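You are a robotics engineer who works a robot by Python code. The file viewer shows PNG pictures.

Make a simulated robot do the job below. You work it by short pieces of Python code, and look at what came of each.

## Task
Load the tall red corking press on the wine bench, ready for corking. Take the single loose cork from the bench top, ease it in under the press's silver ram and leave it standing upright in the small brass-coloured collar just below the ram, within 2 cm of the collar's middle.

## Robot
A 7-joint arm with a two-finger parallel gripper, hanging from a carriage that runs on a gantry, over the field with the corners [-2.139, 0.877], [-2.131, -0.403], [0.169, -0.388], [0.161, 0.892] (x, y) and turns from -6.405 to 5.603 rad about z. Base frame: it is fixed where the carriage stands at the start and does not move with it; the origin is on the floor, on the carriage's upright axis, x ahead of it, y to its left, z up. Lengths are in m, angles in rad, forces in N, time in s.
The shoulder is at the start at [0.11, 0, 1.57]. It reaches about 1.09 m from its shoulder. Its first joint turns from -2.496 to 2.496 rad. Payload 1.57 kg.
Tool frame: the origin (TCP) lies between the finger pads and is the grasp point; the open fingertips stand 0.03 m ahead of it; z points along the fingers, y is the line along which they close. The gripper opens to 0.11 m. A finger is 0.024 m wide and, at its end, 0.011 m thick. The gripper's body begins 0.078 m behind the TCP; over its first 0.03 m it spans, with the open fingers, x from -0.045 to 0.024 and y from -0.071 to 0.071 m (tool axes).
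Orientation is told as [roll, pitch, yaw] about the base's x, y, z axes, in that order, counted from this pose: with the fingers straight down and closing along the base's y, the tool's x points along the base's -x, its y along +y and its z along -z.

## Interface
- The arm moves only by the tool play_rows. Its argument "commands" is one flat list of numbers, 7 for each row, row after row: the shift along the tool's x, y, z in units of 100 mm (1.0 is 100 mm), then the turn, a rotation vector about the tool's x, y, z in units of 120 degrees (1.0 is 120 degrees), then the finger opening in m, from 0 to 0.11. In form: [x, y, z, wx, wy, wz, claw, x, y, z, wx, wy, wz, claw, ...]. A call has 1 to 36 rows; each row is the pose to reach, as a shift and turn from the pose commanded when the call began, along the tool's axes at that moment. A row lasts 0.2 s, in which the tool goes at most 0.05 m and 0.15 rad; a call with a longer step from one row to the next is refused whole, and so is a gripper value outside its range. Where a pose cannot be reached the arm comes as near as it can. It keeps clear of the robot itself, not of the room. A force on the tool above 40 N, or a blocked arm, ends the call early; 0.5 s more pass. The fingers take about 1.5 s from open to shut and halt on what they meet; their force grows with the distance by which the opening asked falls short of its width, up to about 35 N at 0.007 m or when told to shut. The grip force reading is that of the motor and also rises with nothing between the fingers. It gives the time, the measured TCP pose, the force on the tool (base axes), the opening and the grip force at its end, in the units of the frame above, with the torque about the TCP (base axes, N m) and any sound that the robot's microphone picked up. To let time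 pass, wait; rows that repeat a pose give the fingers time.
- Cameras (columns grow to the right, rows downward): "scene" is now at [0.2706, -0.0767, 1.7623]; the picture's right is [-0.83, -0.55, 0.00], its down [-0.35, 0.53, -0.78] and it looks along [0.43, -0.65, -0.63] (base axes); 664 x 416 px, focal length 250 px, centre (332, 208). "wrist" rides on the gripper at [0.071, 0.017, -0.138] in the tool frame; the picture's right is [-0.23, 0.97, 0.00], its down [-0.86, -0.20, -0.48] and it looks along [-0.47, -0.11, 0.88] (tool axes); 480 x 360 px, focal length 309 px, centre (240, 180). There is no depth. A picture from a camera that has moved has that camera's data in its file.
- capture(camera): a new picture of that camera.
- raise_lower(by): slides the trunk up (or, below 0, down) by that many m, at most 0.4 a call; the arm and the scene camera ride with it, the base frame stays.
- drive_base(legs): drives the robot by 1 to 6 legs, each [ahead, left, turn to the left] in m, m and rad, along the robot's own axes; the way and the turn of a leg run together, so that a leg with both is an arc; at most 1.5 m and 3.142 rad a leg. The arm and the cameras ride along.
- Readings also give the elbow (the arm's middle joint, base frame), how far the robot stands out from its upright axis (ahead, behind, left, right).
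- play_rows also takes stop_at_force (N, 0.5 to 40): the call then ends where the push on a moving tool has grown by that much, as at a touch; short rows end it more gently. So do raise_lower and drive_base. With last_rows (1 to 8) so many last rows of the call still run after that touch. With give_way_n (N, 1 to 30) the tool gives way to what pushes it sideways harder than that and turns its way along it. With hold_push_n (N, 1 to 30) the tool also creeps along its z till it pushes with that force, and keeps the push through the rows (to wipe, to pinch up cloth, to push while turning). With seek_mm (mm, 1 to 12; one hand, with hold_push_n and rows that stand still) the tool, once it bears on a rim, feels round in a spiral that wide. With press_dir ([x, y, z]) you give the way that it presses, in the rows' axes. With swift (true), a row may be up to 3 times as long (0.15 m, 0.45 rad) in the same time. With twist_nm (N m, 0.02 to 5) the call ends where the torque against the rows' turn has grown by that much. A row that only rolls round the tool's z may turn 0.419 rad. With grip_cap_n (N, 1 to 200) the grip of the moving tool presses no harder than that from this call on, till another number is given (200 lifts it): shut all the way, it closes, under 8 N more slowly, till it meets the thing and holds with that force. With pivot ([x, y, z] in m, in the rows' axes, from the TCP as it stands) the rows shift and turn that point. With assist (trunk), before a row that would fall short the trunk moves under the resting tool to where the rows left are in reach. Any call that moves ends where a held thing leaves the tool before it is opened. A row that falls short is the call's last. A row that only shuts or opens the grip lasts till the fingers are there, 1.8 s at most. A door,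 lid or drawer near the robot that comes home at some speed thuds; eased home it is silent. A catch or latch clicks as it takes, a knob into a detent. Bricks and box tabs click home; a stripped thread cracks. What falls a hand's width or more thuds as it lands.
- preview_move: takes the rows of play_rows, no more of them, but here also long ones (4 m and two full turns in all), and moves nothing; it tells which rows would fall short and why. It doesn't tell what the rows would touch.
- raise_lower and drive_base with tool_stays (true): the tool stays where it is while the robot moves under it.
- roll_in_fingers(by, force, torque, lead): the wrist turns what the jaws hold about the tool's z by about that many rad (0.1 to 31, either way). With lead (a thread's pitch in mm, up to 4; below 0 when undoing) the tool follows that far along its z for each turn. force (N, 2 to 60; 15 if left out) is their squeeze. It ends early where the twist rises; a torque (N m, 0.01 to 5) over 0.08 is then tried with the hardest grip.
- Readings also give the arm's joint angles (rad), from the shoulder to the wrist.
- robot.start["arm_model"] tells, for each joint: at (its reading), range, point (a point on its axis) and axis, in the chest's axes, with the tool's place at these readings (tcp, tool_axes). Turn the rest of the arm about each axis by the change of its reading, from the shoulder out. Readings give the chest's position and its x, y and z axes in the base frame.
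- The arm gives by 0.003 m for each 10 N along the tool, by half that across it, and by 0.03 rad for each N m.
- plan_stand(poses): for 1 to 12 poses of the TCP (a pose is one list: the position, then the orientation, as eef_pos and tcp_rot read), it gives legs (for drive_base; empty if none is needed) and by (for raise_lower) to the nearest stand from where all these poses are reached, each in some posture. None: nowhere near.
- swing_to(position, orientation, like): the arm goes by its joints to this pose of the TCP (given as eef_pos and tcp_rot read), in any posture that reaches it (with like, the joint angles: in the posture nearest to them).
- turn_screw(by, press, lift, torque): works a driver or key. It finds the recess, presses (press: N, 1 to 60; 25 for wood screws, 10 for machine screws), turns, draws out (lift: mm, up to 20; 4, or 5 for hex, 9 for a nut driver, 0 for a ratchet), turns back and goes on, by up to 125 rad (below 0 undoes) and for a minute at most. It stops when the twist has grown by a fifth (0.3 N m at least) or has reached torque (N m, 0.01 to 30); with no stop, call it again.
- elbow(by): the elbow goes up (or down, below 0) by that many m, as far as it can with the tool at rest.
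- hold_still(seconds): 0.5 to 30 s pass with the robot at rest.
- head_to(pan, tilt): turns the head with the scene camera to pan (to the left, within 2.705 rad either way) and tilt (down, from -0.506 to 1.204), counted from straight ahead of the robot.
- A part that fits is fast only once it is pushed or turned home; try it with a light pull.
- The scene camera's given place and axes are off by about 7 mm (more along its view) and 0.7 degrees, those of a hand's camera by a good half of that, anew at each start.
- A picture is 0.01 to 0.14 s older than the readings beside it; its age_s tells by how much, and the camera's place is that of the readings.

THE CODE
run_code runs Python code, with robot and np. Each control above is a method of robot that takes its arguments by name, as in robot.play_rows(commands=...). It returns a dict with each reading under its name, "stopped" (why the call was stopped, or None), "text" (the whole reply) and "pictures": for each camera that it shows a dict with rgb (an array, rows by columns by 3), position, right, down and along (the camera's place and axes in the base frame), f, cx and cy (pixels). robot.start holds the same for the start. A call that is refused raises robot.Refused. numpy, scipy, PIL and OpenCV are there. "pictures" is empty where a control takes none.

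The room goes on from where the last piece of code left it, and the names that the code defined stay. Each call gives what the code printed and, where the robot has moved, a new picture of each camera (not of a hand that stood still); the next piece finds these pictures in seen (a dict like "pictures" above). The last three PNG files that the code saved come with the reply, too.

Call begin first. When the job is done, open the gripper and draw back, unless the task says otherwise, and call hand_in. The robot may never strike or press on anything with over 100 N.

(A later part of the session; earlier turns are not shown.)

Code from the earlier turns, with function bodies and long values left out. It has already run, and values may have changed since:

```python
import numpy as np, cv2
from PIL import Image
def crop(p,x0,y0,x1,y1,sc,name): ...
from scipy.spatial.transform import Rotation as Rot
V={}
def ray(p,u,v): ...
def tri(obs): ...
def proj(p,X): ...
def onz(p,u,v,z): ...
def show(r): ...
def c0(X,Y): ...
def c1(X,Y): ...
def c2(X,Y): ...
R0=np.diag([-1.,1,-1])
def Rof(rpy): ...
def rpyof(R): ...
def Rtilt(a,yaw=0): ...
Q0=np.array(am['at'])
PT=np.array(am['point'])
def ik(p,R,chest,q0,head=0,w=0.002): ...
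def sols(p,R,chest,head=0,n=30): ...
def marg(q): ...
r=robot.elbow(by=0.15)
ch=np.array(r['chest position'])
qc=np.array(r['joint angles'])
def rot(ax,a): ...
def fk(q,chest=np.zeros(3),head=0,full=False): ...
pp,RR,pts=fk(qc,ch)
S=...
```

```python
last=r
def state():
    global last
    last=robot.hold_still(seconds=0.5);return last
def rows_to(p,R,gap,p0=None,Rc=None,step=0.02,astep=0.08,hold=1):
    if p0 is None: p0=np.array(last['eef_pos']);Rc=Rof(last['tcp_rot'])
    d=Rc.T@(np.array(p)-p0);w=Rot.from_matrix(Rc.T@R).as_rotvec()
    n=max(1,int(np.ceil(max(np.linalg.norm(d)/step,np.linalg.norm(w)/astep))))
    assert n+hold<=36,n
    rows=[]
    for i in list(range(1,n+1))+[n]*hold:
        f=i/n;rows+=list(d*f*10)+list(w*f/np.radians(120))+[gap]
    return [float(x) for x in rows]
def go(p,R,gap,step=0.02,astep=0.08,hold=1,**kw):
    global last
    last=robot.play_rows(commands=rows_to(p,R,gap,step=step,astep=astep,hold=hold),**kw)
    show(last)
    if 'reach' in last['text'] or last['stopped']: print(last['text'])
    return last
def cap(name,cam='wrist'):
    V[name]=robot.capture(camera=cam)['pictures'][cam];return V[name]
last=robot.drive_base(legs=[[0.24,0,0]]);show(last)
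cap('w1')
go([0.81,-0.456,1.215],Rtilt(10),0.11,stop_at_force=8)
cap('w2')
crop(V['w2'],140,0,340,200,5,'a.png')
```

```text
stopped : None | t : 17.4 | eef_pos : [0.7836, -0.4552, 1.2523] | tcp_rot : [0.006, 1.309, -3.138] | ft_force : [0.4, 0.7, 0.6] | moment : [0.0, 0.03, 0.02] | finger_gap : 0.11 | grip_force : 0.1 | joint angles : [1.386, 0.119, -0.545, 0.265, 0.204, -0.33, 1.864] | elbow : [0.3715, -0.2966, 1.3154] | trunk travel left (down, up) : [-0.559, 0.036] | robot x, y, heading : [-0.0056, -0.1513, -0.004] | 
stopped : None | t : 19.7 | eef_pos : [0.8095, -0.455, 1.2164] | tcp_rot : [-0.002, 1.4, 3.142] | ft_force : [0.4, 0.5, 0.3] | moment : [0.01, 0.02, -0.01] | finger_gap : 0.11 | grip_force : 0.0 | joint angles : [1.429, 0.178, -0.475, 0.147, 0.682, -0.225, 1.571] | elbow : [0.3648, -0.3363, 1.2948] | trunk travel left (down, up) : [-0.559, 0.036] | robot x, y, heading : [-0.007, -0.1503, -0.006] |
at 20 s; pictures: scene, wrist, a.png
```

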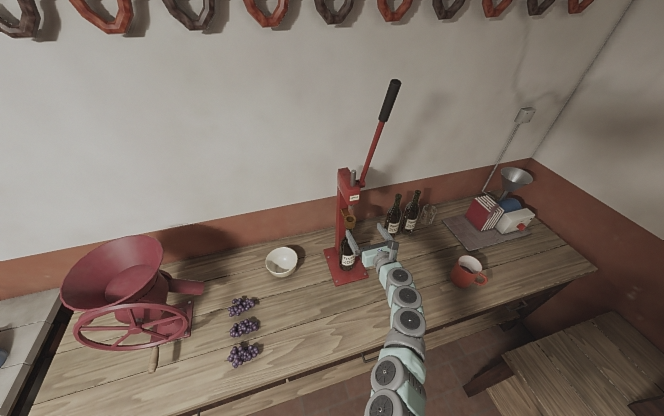

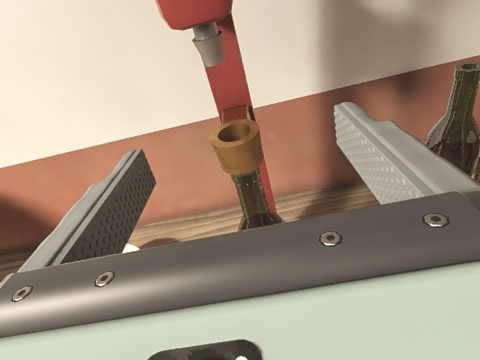

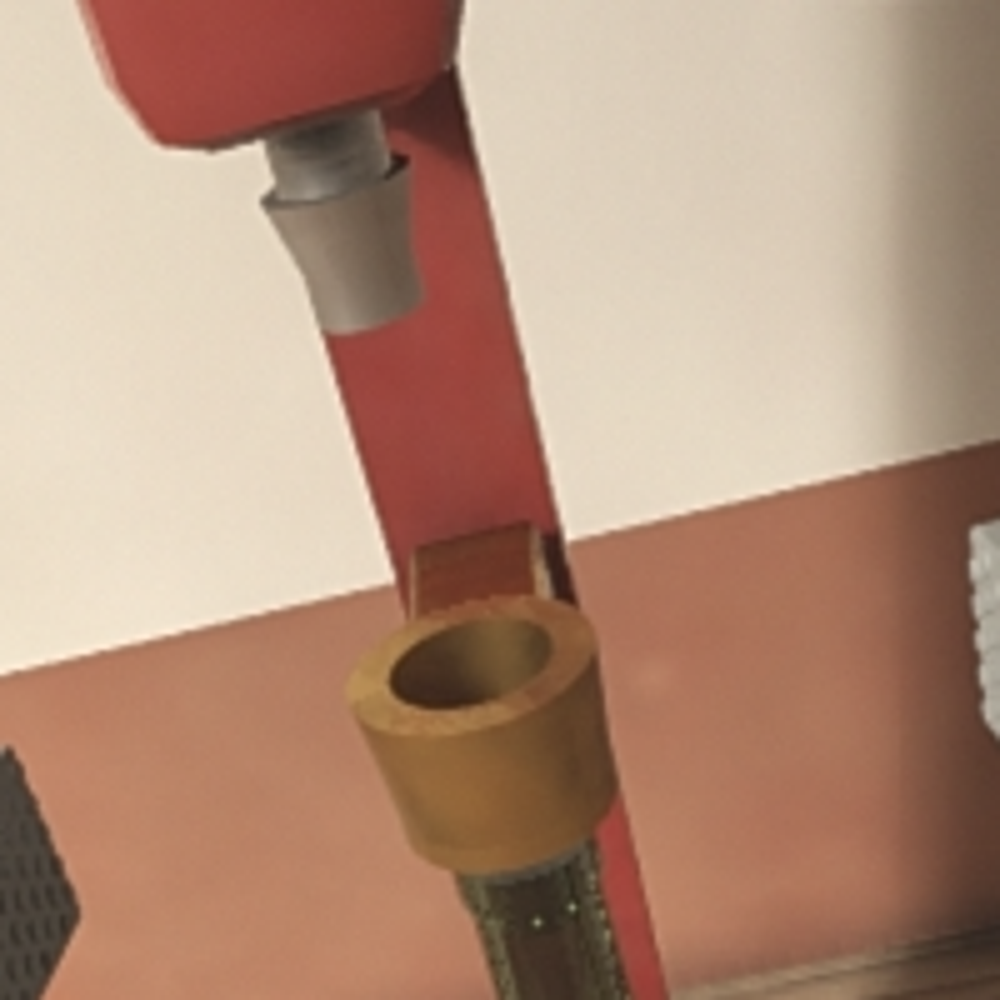

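```python
P={}
def snap(name):
    state();cap(name);P[name]=(np.array(last['eef_pos']),Rof(last['tcp_rot']))
snap('w2')
go([0.81,-0.40,1.20],Rtilt(5,-15),0.11,stop_at_force=8);snap('w3')
go([0.81,-0.52,1.20],Rtilt(5,15),0.11,stop_at_force=8);snap('w4')
go([0.82,-0.456,1.25],Rtilt(22,0),0.11,stop_at_force=8);snap('w5')
for n,f in zip(['w3','w4','w5'],'abc'): Image.fromarray(V[n]['rgb']).resize((1440,1080),Image.BICUBIC).save(f+'.png')
```

```text
stopped : None | t : 23.1 | eef_pos : [0.811, -0.4, 1.1993] | tcp_rot : [0.004, 1.484, 2.883] | ft_force : [0.2, 0.7, -0.7] | moment : [-0.02, 0.03, 0.0] | finger_gap : 0.11 | grip_force : 0.0 | joint angles : [1.237, 0.075, -0.497, 0.209, 0.834, -0.126, 1.271] | elbow : [0.3723, -0.2151, 1.2615] | trunk travel left (down, up) : [-0.559, 0.036] | robot x, y, heading : [-0.007, -0.1503, -0.006] | 
stopped : None | t : 28.9 | eef_pos : [0.809, -0.5066, 1.2004] | tcp_rot : [-0.01, 1.485, -2.954] | ft_force : [0.4, -0.9, -0.2] | moment : [0.03, 0.01, 0.01] | finger_gap : 0.11 | grip_force : 0.0 | joint angles : [0.733, 0.372, 0.038, -0.026, 1.843, -0.354, 0.977] | elbow : [0.3952, -0.4452, 1.3312] | trunk travel left (down, up) : [-0.559, 0.036] | robot x, y, heading : [-0.007, -0.1503, -0.006] | 
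t: 28.9
eef_pos: [0.809, -0.5066, 1.2004]
tcp_rot: [-0.01, 1.485, -2.954]
ft_force: [0.4, -0.9, -0.2]
moment: [0.03, 0.01, 0.01]
finger_gap: 0.11
grip_force: 0.0
joint angles: [0.733, 0.372, 0.038, -0.026, 1.843, -0.354, 0.977]
elbow: [0.3952, -0.4452, 1.3312]
out of reach, approached as far as the arm can: row 7 (row 7: the arm can't take that pose from this posture; short by 0.014 m and 0.07 rad)
joints allow a turn about the tool's z of: [2.094, -4.014]
trunk travel left (down, up): [-0.559, 0.036]
robot x, y, heading: [-0.007, -0.1503, -0.006]
stands out: [0.861, 0.14, 0.107, 0.465]
chest position: [-0.0067, -0.1493, 1.6205]
chest axes: [[1.0, -0.0015, 0.0], [0.0015, 1.0, 0.0], [0.0, 0.0, 1.0]]
head pan, tilt: [-0.298, 0.75]
stopped : None | t : 33.0 | eef_pos : [0.8206, -0.4553, 1.2508] | tcp_rot : [-0.003, 1.184, -3.14] | ft_force : [-0.2, -0.8, 0.6] | moment : [-0.01, -0.01, -0.01] | finger_gap : 0.11 | grip_force : 0.0 | joint angles : [-0.115, 0.209, 0.511, 0.199, 1.552, -0.244, 2.285] | elbow : [0.3773, -0.3587, 1.34] | trunk travel left (down, up) : [-0.559, 0.036] | robot x, y, heading : [-0.007, -0.1503, -0.006] |
at 34 s; pictures: scene, wrist, a.png, b.png, c.png
```

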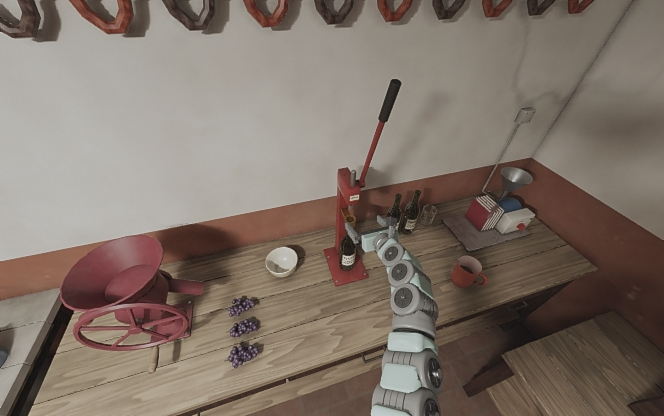

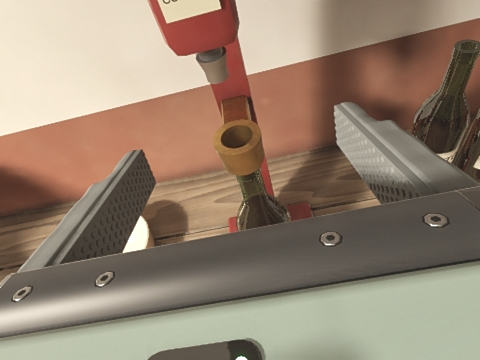

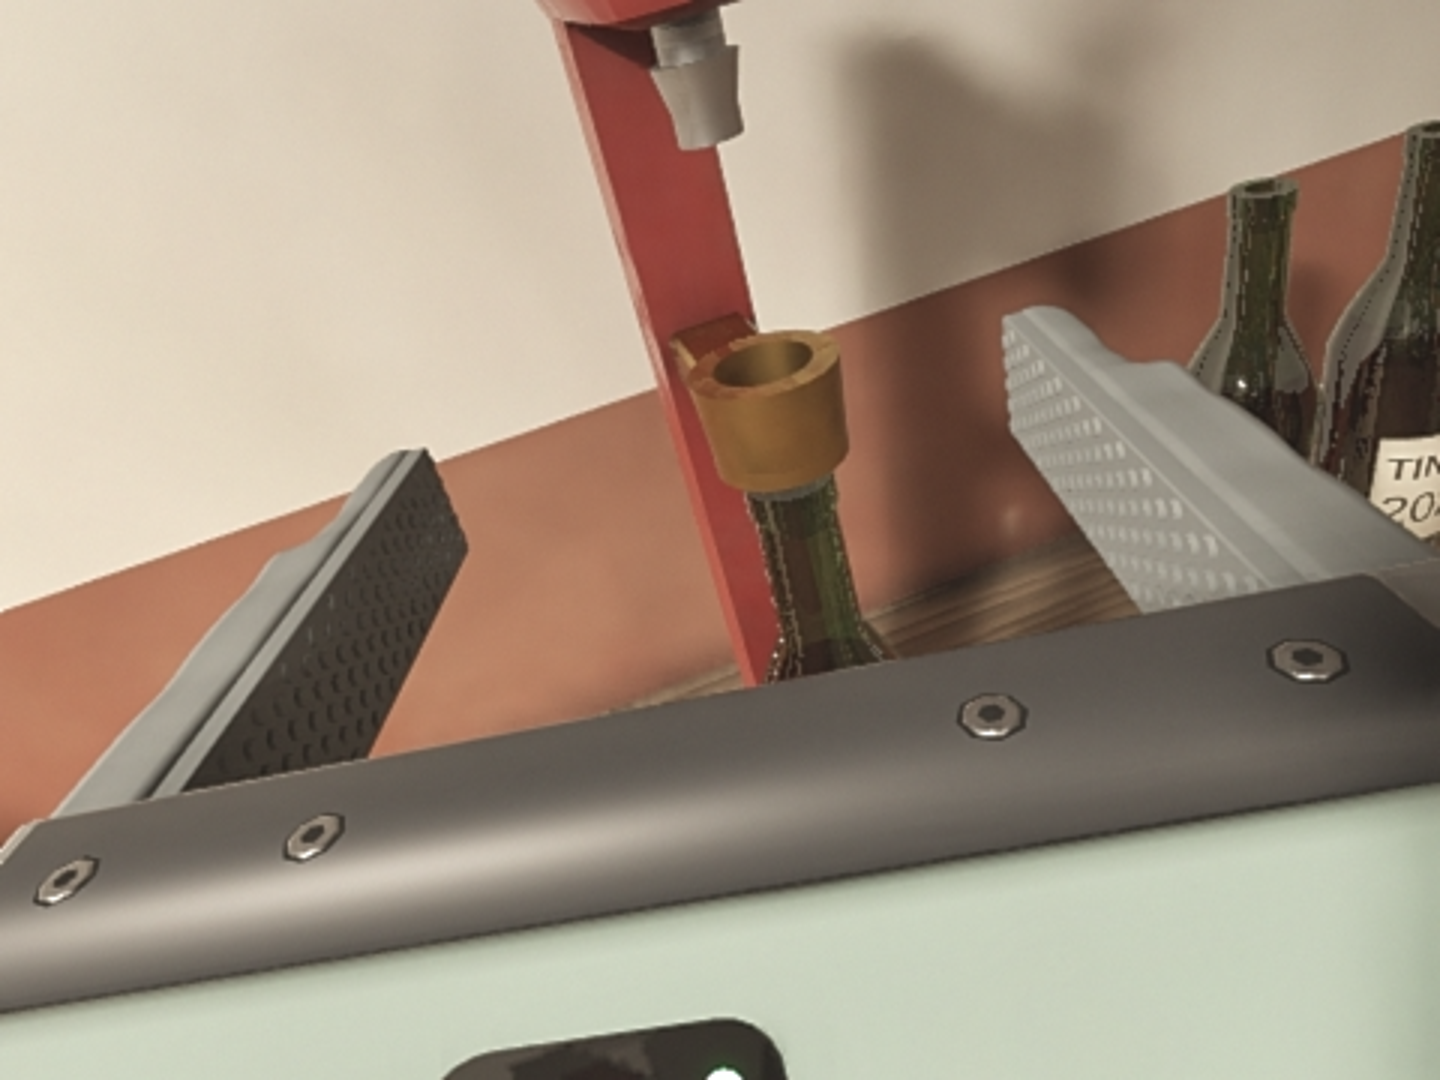

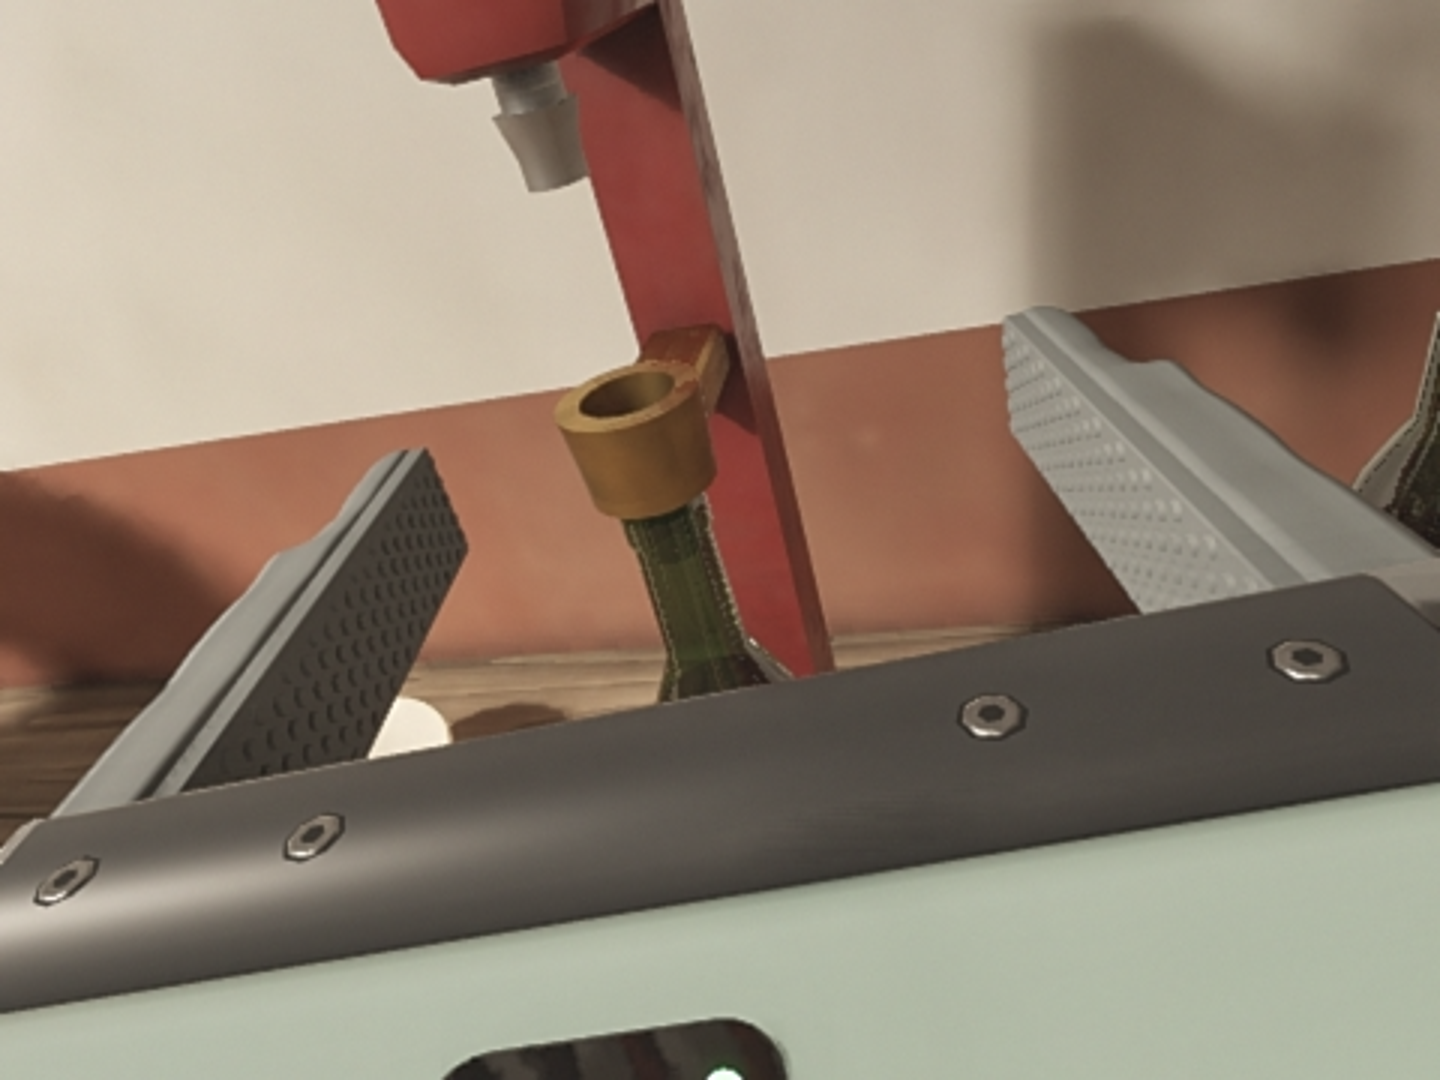

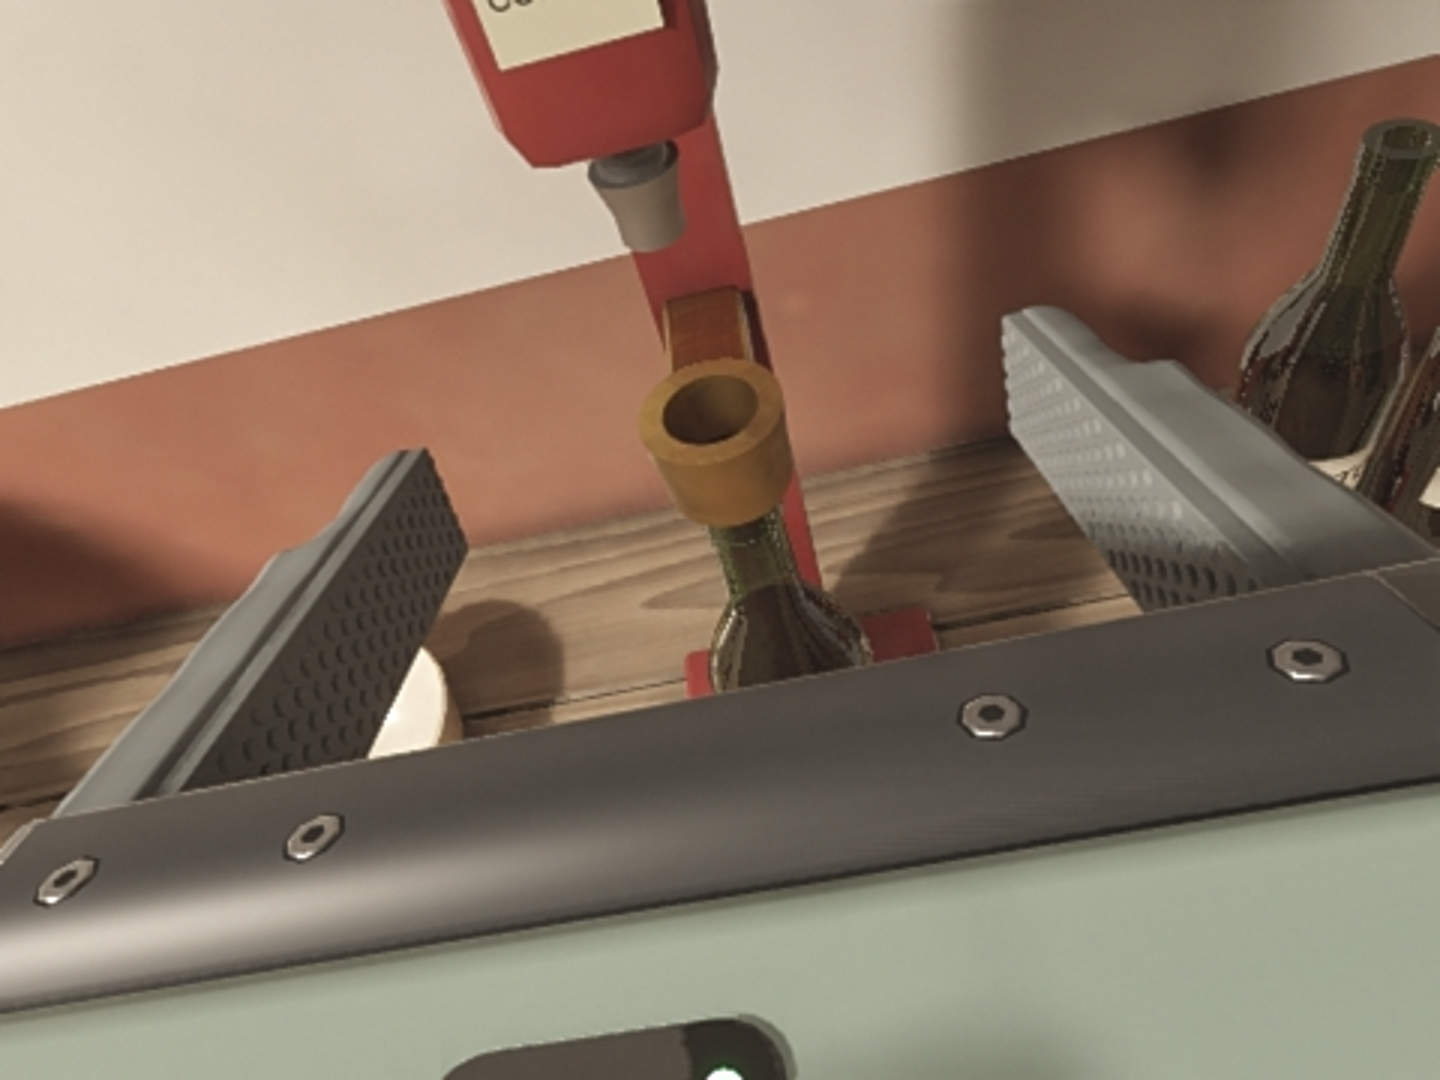

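```python
obsC=[(V['w2'],140+471/5,662/5),(V['w3'],763/3,364/3),(V['w4'],627/3,395/3),(V['w5'],709/3,409/3)]
obsR=[(V['w2'],140+373/5,315/5),(V['w3'],712/3,139/3),(V['w4'],558/3,180/3),(V['w5'],654/3,232/3)]
C,e=tri(obsC);print(C,e)
Rm,e=tri(obsR);print(Rm,e)
def circ(c,r,n=48): 
    a=np.linspace(0,2*np.pi,n);return np.array(c)+r*np.c_[np.cos(a),np.sin(a),0*a]
def overlay(p,curves,box,sc):
    x0,y0,x1,y1=box
    im=np.array(Image.fromarray(p['rgb'][y0:y1,x0:x1]).resize(((x1-x0)*sc,(y1-y0)*sc),Image.BICUBIC))
    for cv in curves:
        uv=np.array([(proj(p,X)-[x0,y0])*sc for X in cv])
        cv2.polylines(im,[np.int32(uv*16)],False,(0,255,255),1,cv2.LINE_AA,4)
    return im
cs=[circ(C,0.0148),circ(C,0.023),circ(C-[0,0,0.032],0.021),circ(Rm,0.009)]
ims=[overlay(V[n],cs,(170,20,290,190),4) for n in ['w2','w3','w4','w5']]
Image.fromarray(np.hstack(ims)).save('a.png')
# camera in tool frame
for n in P:
    p0,Rt=P[n];print(Rt.T@(V[n]['position']-p0),Rt.T@V[n]['along'])
```

```text
[ 0.941 -0.446  1.168] [array([ 0.8, -1.3]), array([-0.8,  0.2]), array([-0.4,  0.6]), array([0.3, 0.6])]
[ 0.94  -0.445  1.235] [array([ 0.5, -2.7]), array([-0.3,  0.5]), array([-0.4,  1.7]), array([0.1, 0.4])]
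[ 0.069  0.018 -0.138] [-0.466 -0.111  0.878]
[ 0.071  0.018 -0.139] [-0.466 -0.11   0.878]
[ 0.072  0.018 -0.138] [-0.467 -0.108  0.878]
[ 0.072  0.018 -0.138] [-0.468 -0.108  0.877]
at 34 s; pictures: a.png
```

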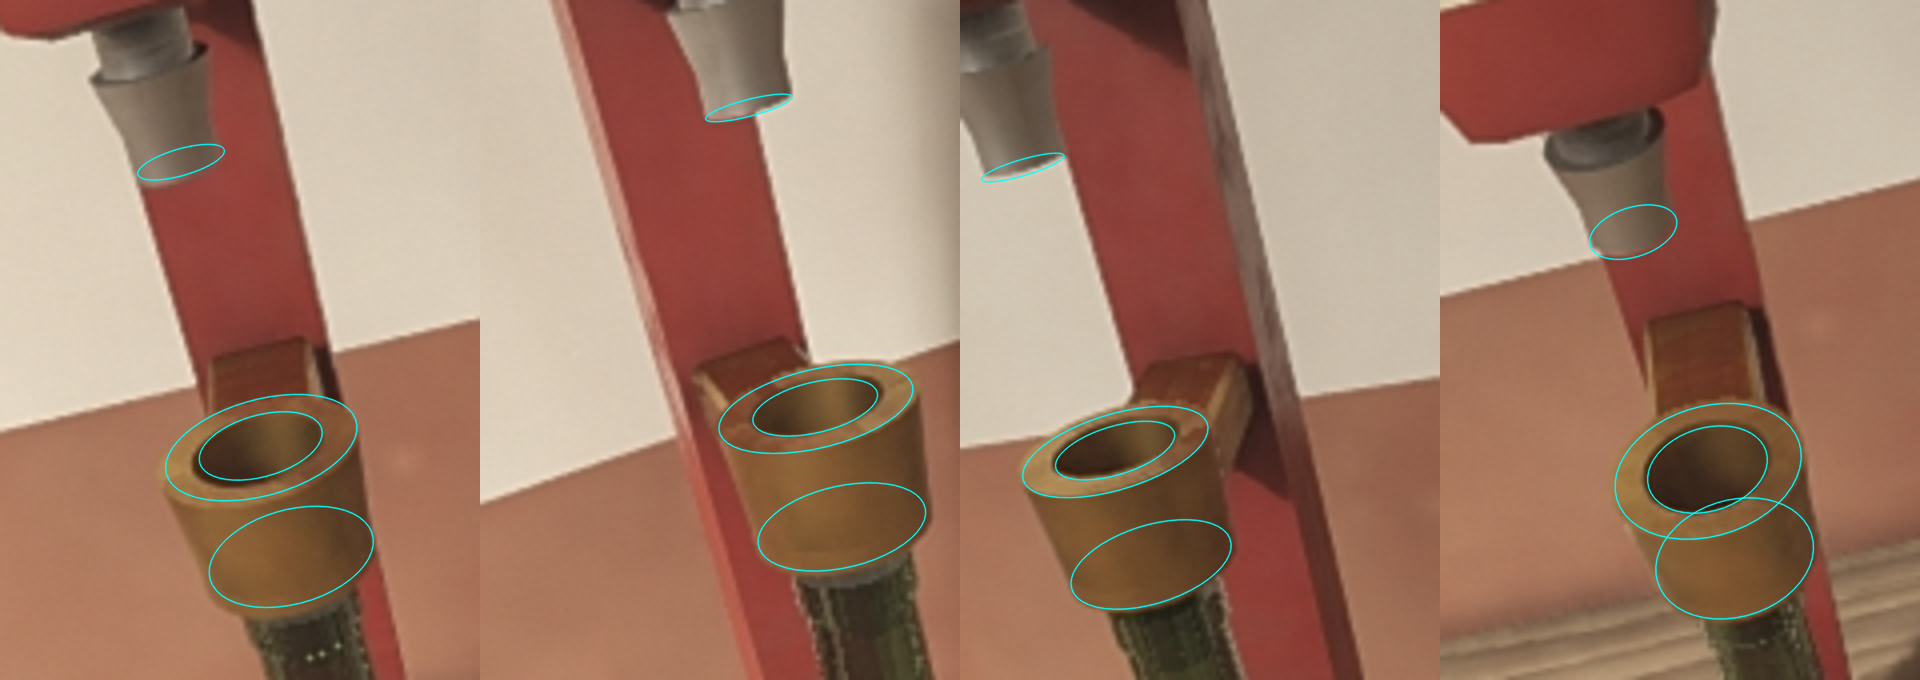

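```python
go([0.76,-0.46,1.21],Rtilt(18,0),0.11)
def tool2w(name,X):
    p0,Rt=P[name];return np.array(X)@Rt.T+p0
def fing(name,g):
    out=[]
    for sgn in (1,-1):
        out.append(tool2w(name,[[0.012,sgn*g/2,-0.03],[0.012,sgn*g/2,0.03],[-0.012,sgn*g/2,0.03],[-0.012,sgn*g/2,-0.03]]))
    return out
ims=[]
for g,n in [(0.11,'g11'),(0.06,'g6'),(0.024,'g2')]:
    last=robot.play_rows(commands=[0,0,0,0,0,0,g]*2);snap(n);print(last['finger_gap'])
    ims.append(overlay(V[n],fing(n,last['finger_gap']),(100,80,400,260),4))
for im,f in zip(ims,'abc'): Image.fromarray(im).save(f+'.png')
```

```text
stopped : None | t : 34.9 | eef_pos : [0.7605, -0.4611, 1.2103] | tcp_rot : [-0.006, 1.259, 3.129] | ft_force : [0.9, 0.4, -0.2] | moment : [-0.01, 0.03, 0.0] | finger_gap : 0.11 | grip_force : 0.1 | joint angles : [0.063, 0.127, 0.466, 0.271, 1.682, -0.194, 2.246] | elbow : [0.3052, -0.3746, 1.2895] | trunk travel left (down, up) : [-0.559, 0.036] | robot x, y, heading : [-0.007, -0.1503, -0.006] | 
0.11
0.0598
0.0246
at 40 s; pictures: scene, wrist, a.png, b.png, c.png
```

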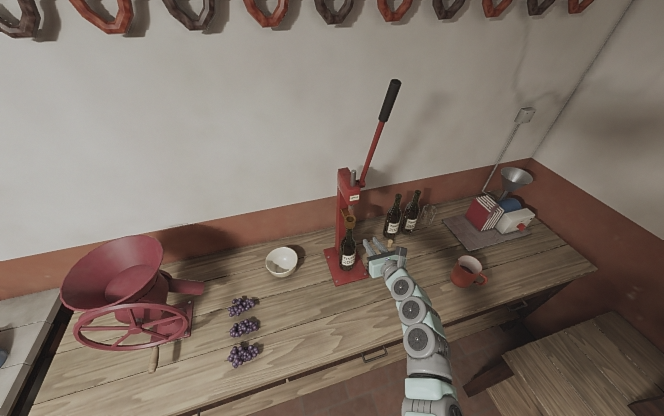

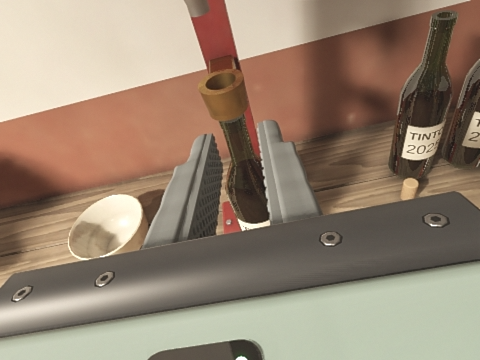

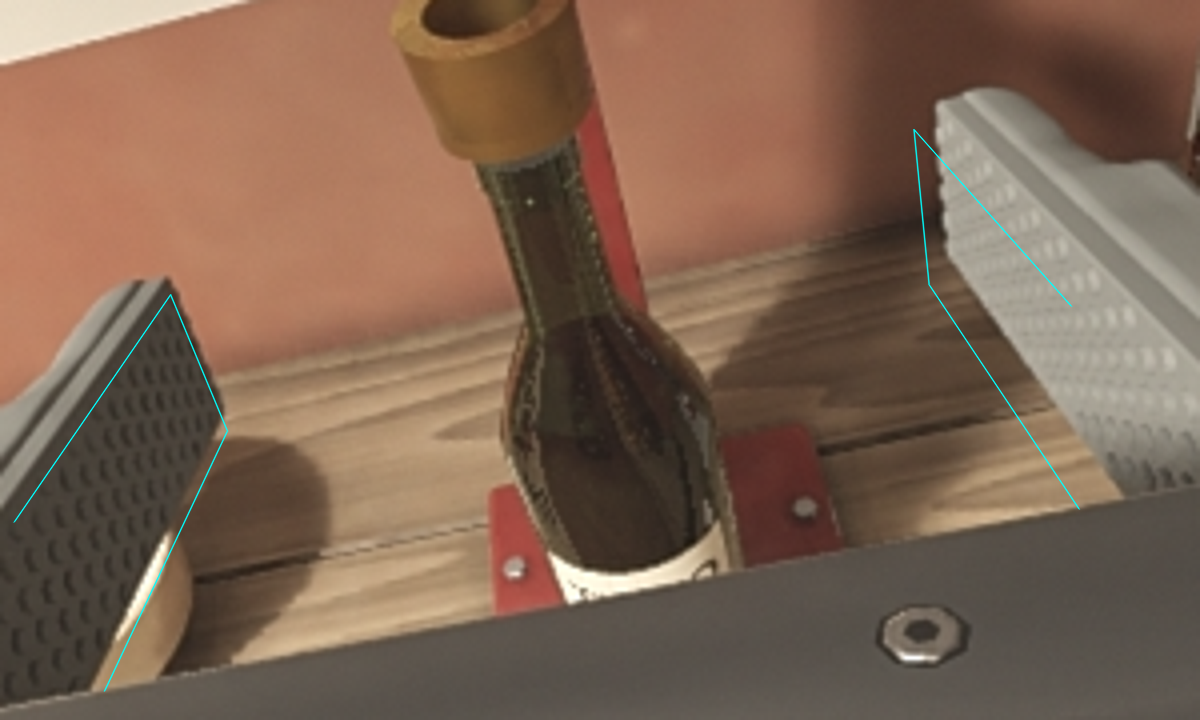

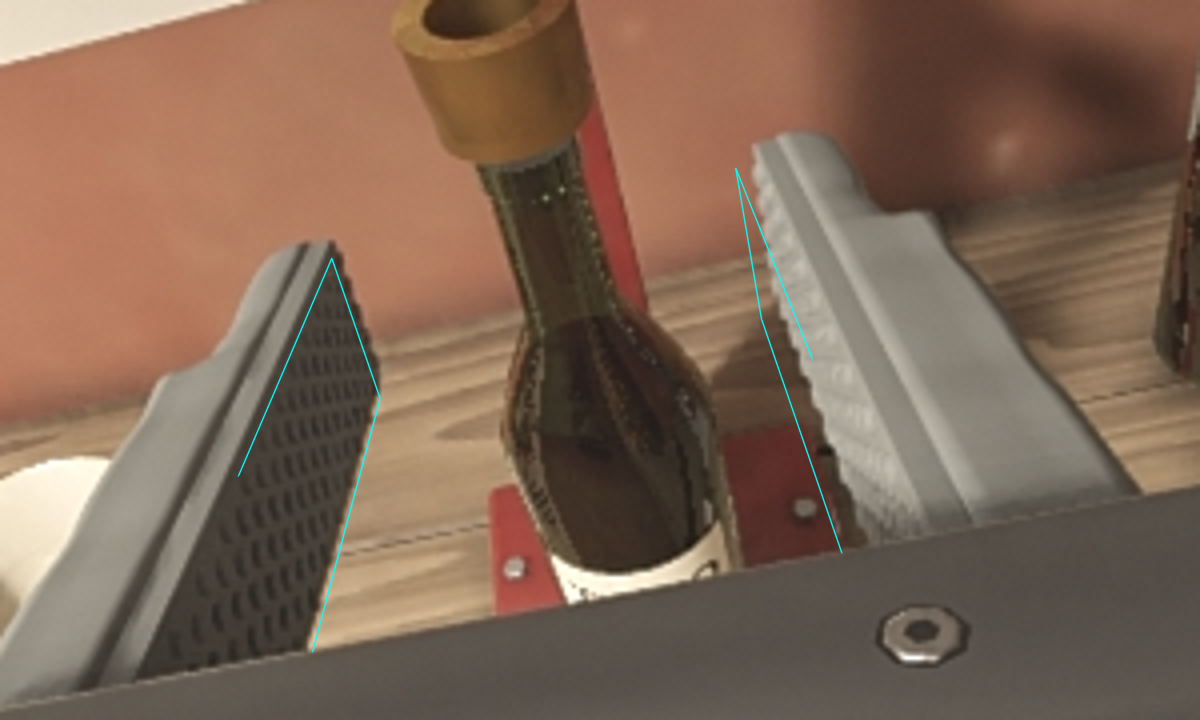

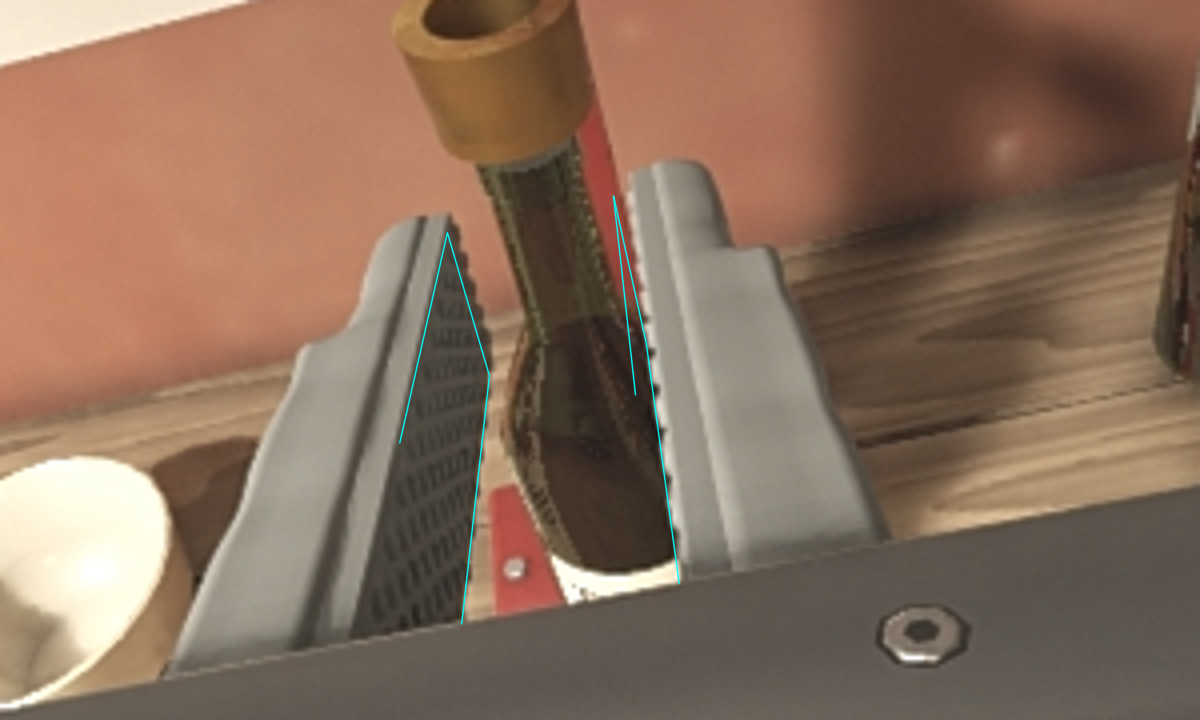

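```python
last=robot.play_rows(commands=[0,0,0,0,0,0,0.06]*2)
last=robot.drive_base(legs=[[0.04,-0.232,0.004]]);show(last)
pe=np.array(last['eef_pos'])
go([pe[0]+0.01,-0.70,1.14],Rtilt(18,0),0.06)
print(fk(np.array(last['joint angles']),np.array(last['chest position']),full=True)[2],last['chest position'])
```

```text
stopped : None | t : 42.9 | eef_pos : [0.8003, -0.6874, 1.2108] | tcp_rot : [-0.008, 1.26, 3.133] | ft_force : [0.7, 0.0, 0.6] | moment : [-0.04, 0.0, 0.0] | finger_gap : 0.0594 | grip_force : 0.1 | joint angles : [0.065, 0.129, 0.464, 0.271, 1.682, -0.195, 2.244] | elbow : [0.3406, -0.6045, 1.2895] | trunk travel left (down, up) : [-0.559, 0.036] | robot x, y, heading : [0.0295, -0.3759, 0.004] | 
stopped : None | t : 44.2 | eef_pos : [0.8097, -0.6987, 1.1413] | tcp_rot : [-0.01, 1.261, 3.133] | ft_force : [0.6, 0.9, 0.2] | moment : [0.01, 0.01, 0.01] | finger_gap : 0.0594 | grip_force : 0.0 | joint angles : [0.237, 0.176, 0.291, 0.209, 1.688, -0.211, 1.826] | elbow : [0.3643, -0.587, 1.2534] | trunk travel left (down, up) : [-0.559, 0.036] | robot x, y, heading : [0.0296, -0.3764, 0.004] | 
[[ 0.142 -0.379  1.706]
 [ 0.142 -0.379  1.621]
 [ 0.153 -0.382  1.557]
 [ 0.174 -0.387  1.496]
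 [ 0.206 -0.395  1.44 ]
 [ 0.232 -0.42   1.386]
 [ 0.25  -0.462  1.339]
 [ 0.28  -0.505  1.3  ]
 [ 0.318 -0.548  1.27 ]
 [ 0.365 -0.589  1.251]
 [ 0.418 -0.626  1.244]
 [ 0.467 -0.66   1.238]
 [ 0.525 -0.686  1.226]
 [ 0.586 -0.7    1.209]
 [ 0.643 -0.7    1.191]
 [ 0.808 -0.7    1.138]] [0.0315, -0.3793, 1.6207]
at 44 s; pictures: scene, wrist
```

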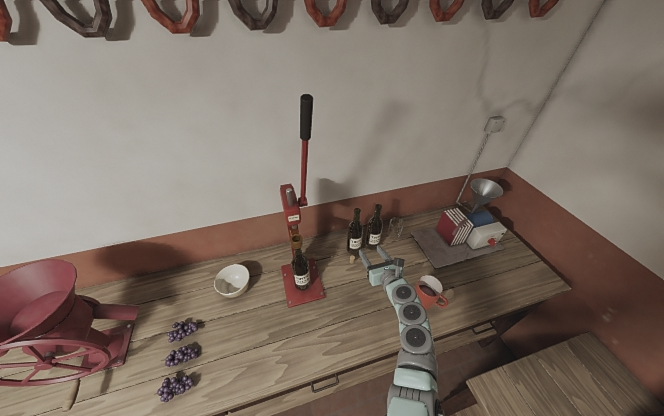

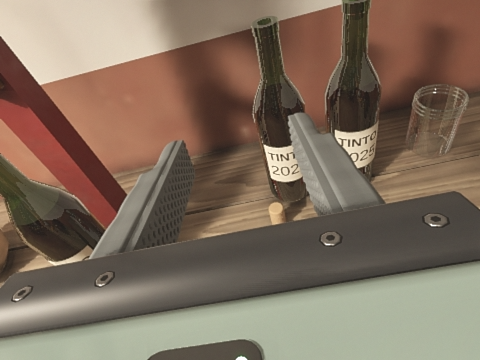

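```python
snap('k0')
last=robot.raise_lower(by=-0.18,stop_at_force=10);show(last)
snap('k1')
last=robot.drive_base(legs=[[0.07,0,0]],stop_at_force=10);show(last)
snap('k2')
crop(V['k1'],160,60,320,220,5,'a.png');crop(V['k2'],160,60,320,240,5,'b.png')
```

```text
stopped : None | t : 56.4 | eef_pos : [0.8094, -0.6995, 0.9609] | tcp_rot : [-0.01, 1.26, 3.131] | ft_force : [-0.1, 0.4, -0.4] | moment : [0.0, -0.03, -0.01] | finger_gap : 0.0594 | grip_force : 0.2 | joint angles : [0.127, 0.171, 0.354, 0.195, 1.815, -0.208, 1.799] | elbow : [0.3669, -0.5916, 1.0788] | trunk travel left (down, up) : [-0.379, 0.216] | robot x, y, heading : [0.0296, -0.3764, 0.004] | 
stopped : None | t : 59.0 | eef_pos : [0.8785, -0.6999, 0.9581] | tcp_rot : [-0.007, 1.258, 3.133] | ft_force : [-0.6, 0.1, 0.4] | moment : [-0.03, -0.01, -0.02] | finger_gap : 0.0594 | grip_force : 0.2 | joint angles : [0.131, 0.173, 0.353, 0.194, 1.815, -0.208, 1.794] | elbow : [0.4352, -0.5899, 1.0733] | trunk travel left (down, up) : [-0.375, 0.22] | robot x, y, heading : [0.1027, -0.381, -0.0] |
at 60 s; pictures: scene, wrist, a.png, b.png
```

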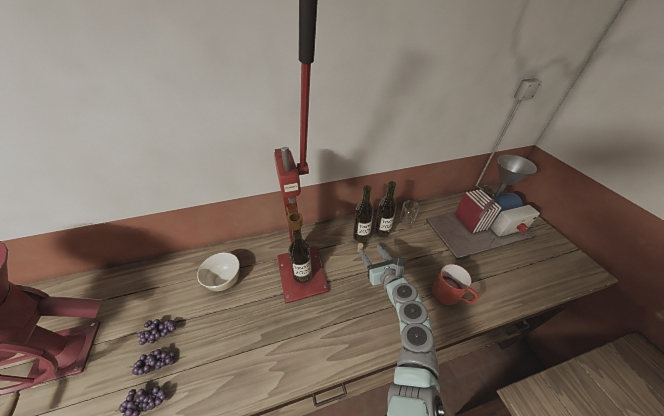

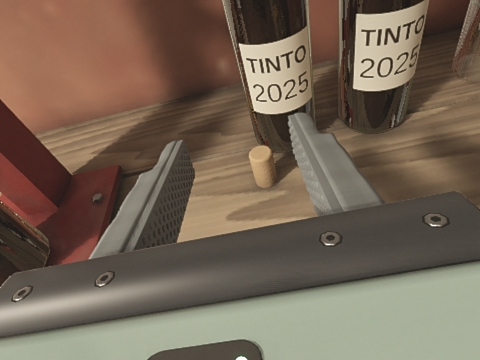

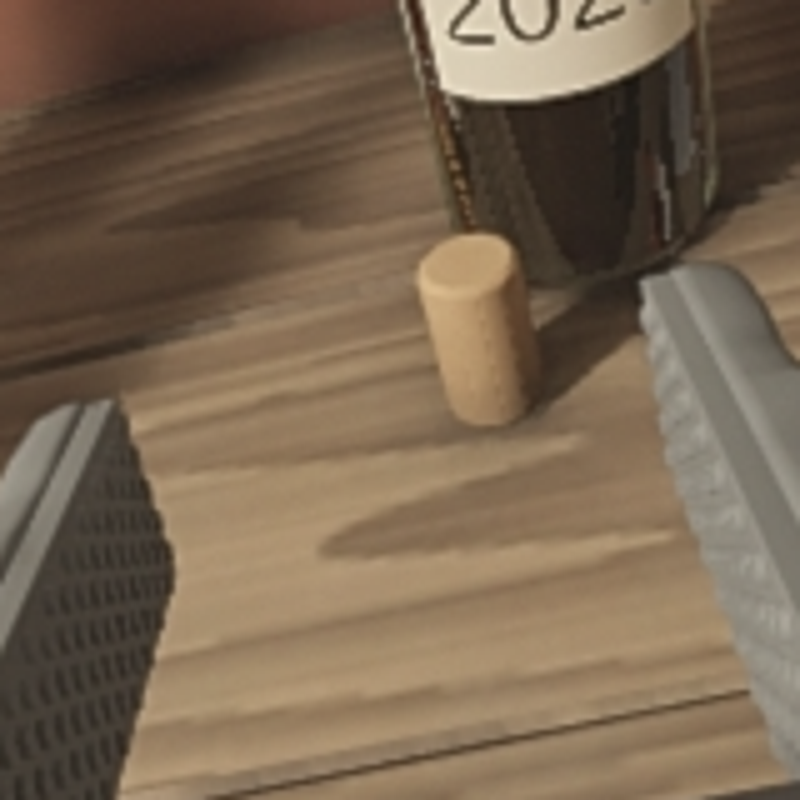

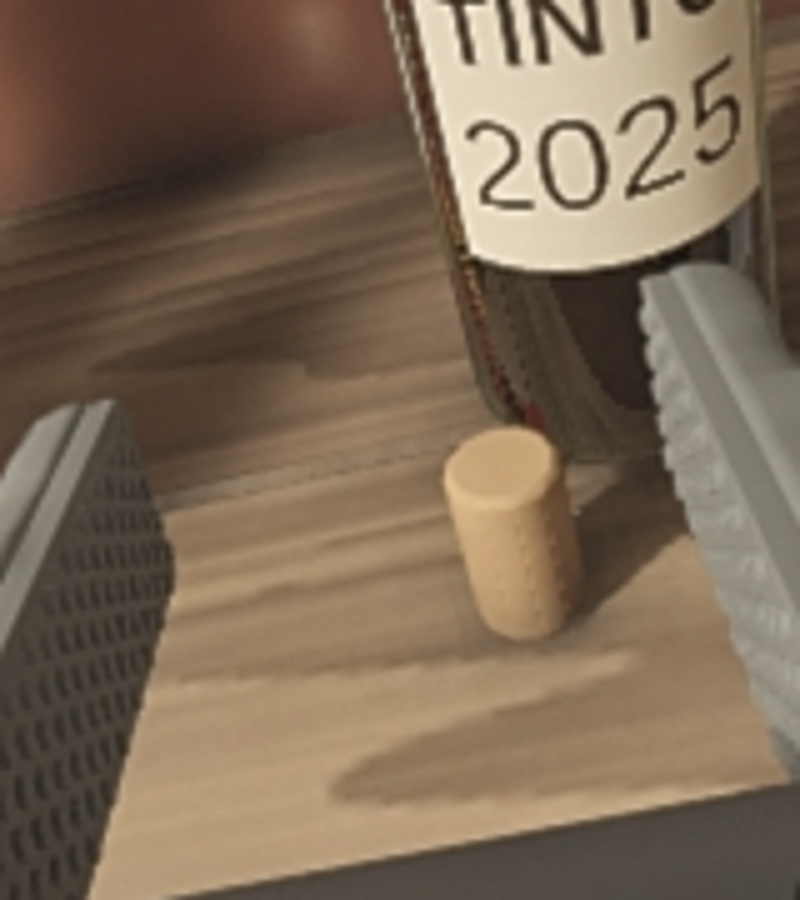

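```python
last=robot.drive_base(legs=[[0.055,0,0]],stop_at_force=10);show(last)
go([0.915,-0.67,0.935],Rtilt(18,-14),0.09,stop_at_force=8);snap('k3')
go([0.915,-0.715,0.925],Rtilt(18,8),0.09,stop_at_force=8);snap('k4')
crop(V['k3'],160,60,320,240,5,'a.png');crop(V['k4'],160,60,320,240,5,'b.png');crop(V['k0'],240,170,320,240,8,'c.png')
```

```text
stopped : None | t : 61.3 | eef_pos : [0.9322, -0.6995, 0.9598] | tcp_rot : [-0.006, 1.258, 3.134] | ft_force : [0.1, 0.2, 0.0] | moment : [0.01, -0.02, 0.02] | finger_gap : 0.0594 | grip_force : 0.1 | joint angles : [0.131, 0.173, 0.353, 0.194, 1.815, -0.208, 1.794] | elbow : [0.4896, -0.5899, 1.0775] | trunk travel left (down, up) : [-0.375, 0.22] | robot x, y, heading : [0.1527, -0.3816, -0.0] | 
stopped : None | t : 63.6 | eef_pos : [0.9179, -0.67, 0.9353] | tcp_rot : [0.002, 1.261, 2.9] | ft_force : [0.1, -0.5, 0.1] | moment : [0.0, -0.03, -0.02] | finger_gap : 0.0906 | grip_force : 0.0 | joint angles : [-0.538, 0.014, 0.562, 0.18, 1.857, -0.003, 2.515] | elbow : [0.4647, -0.5592, 1.081] | trunk travel left (down, up) : [-0.375, 0.22] | robot x, y, heading : [0.1528, -0.3816, -0.0] | 
stopped : None | t : 66.8 | eef_pos : [0.9142, -0.7147, 0.9237] | tcp_rot : [-0.012, 1.253, -3.015] | ft_force : [-0.4, 0.6, -0.1] | moment : [0.0, 0.01, -0.02] | finger_gap : 0.0906 | grip_force : 0.0 | joint angles : [0.368, 0.23, 0.253, 0.126, 1.787, -0.305, 1.447] | elbow : [0.499, -0.6162, 1.0789] | trunk travel left (down, up) : [-0.375, 0.22] | robot x, y, heading : [0.1528, -0.3816, -0.0] |
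at 67 s; pictures: scene, wrist, a.png, b.png, c.png
```

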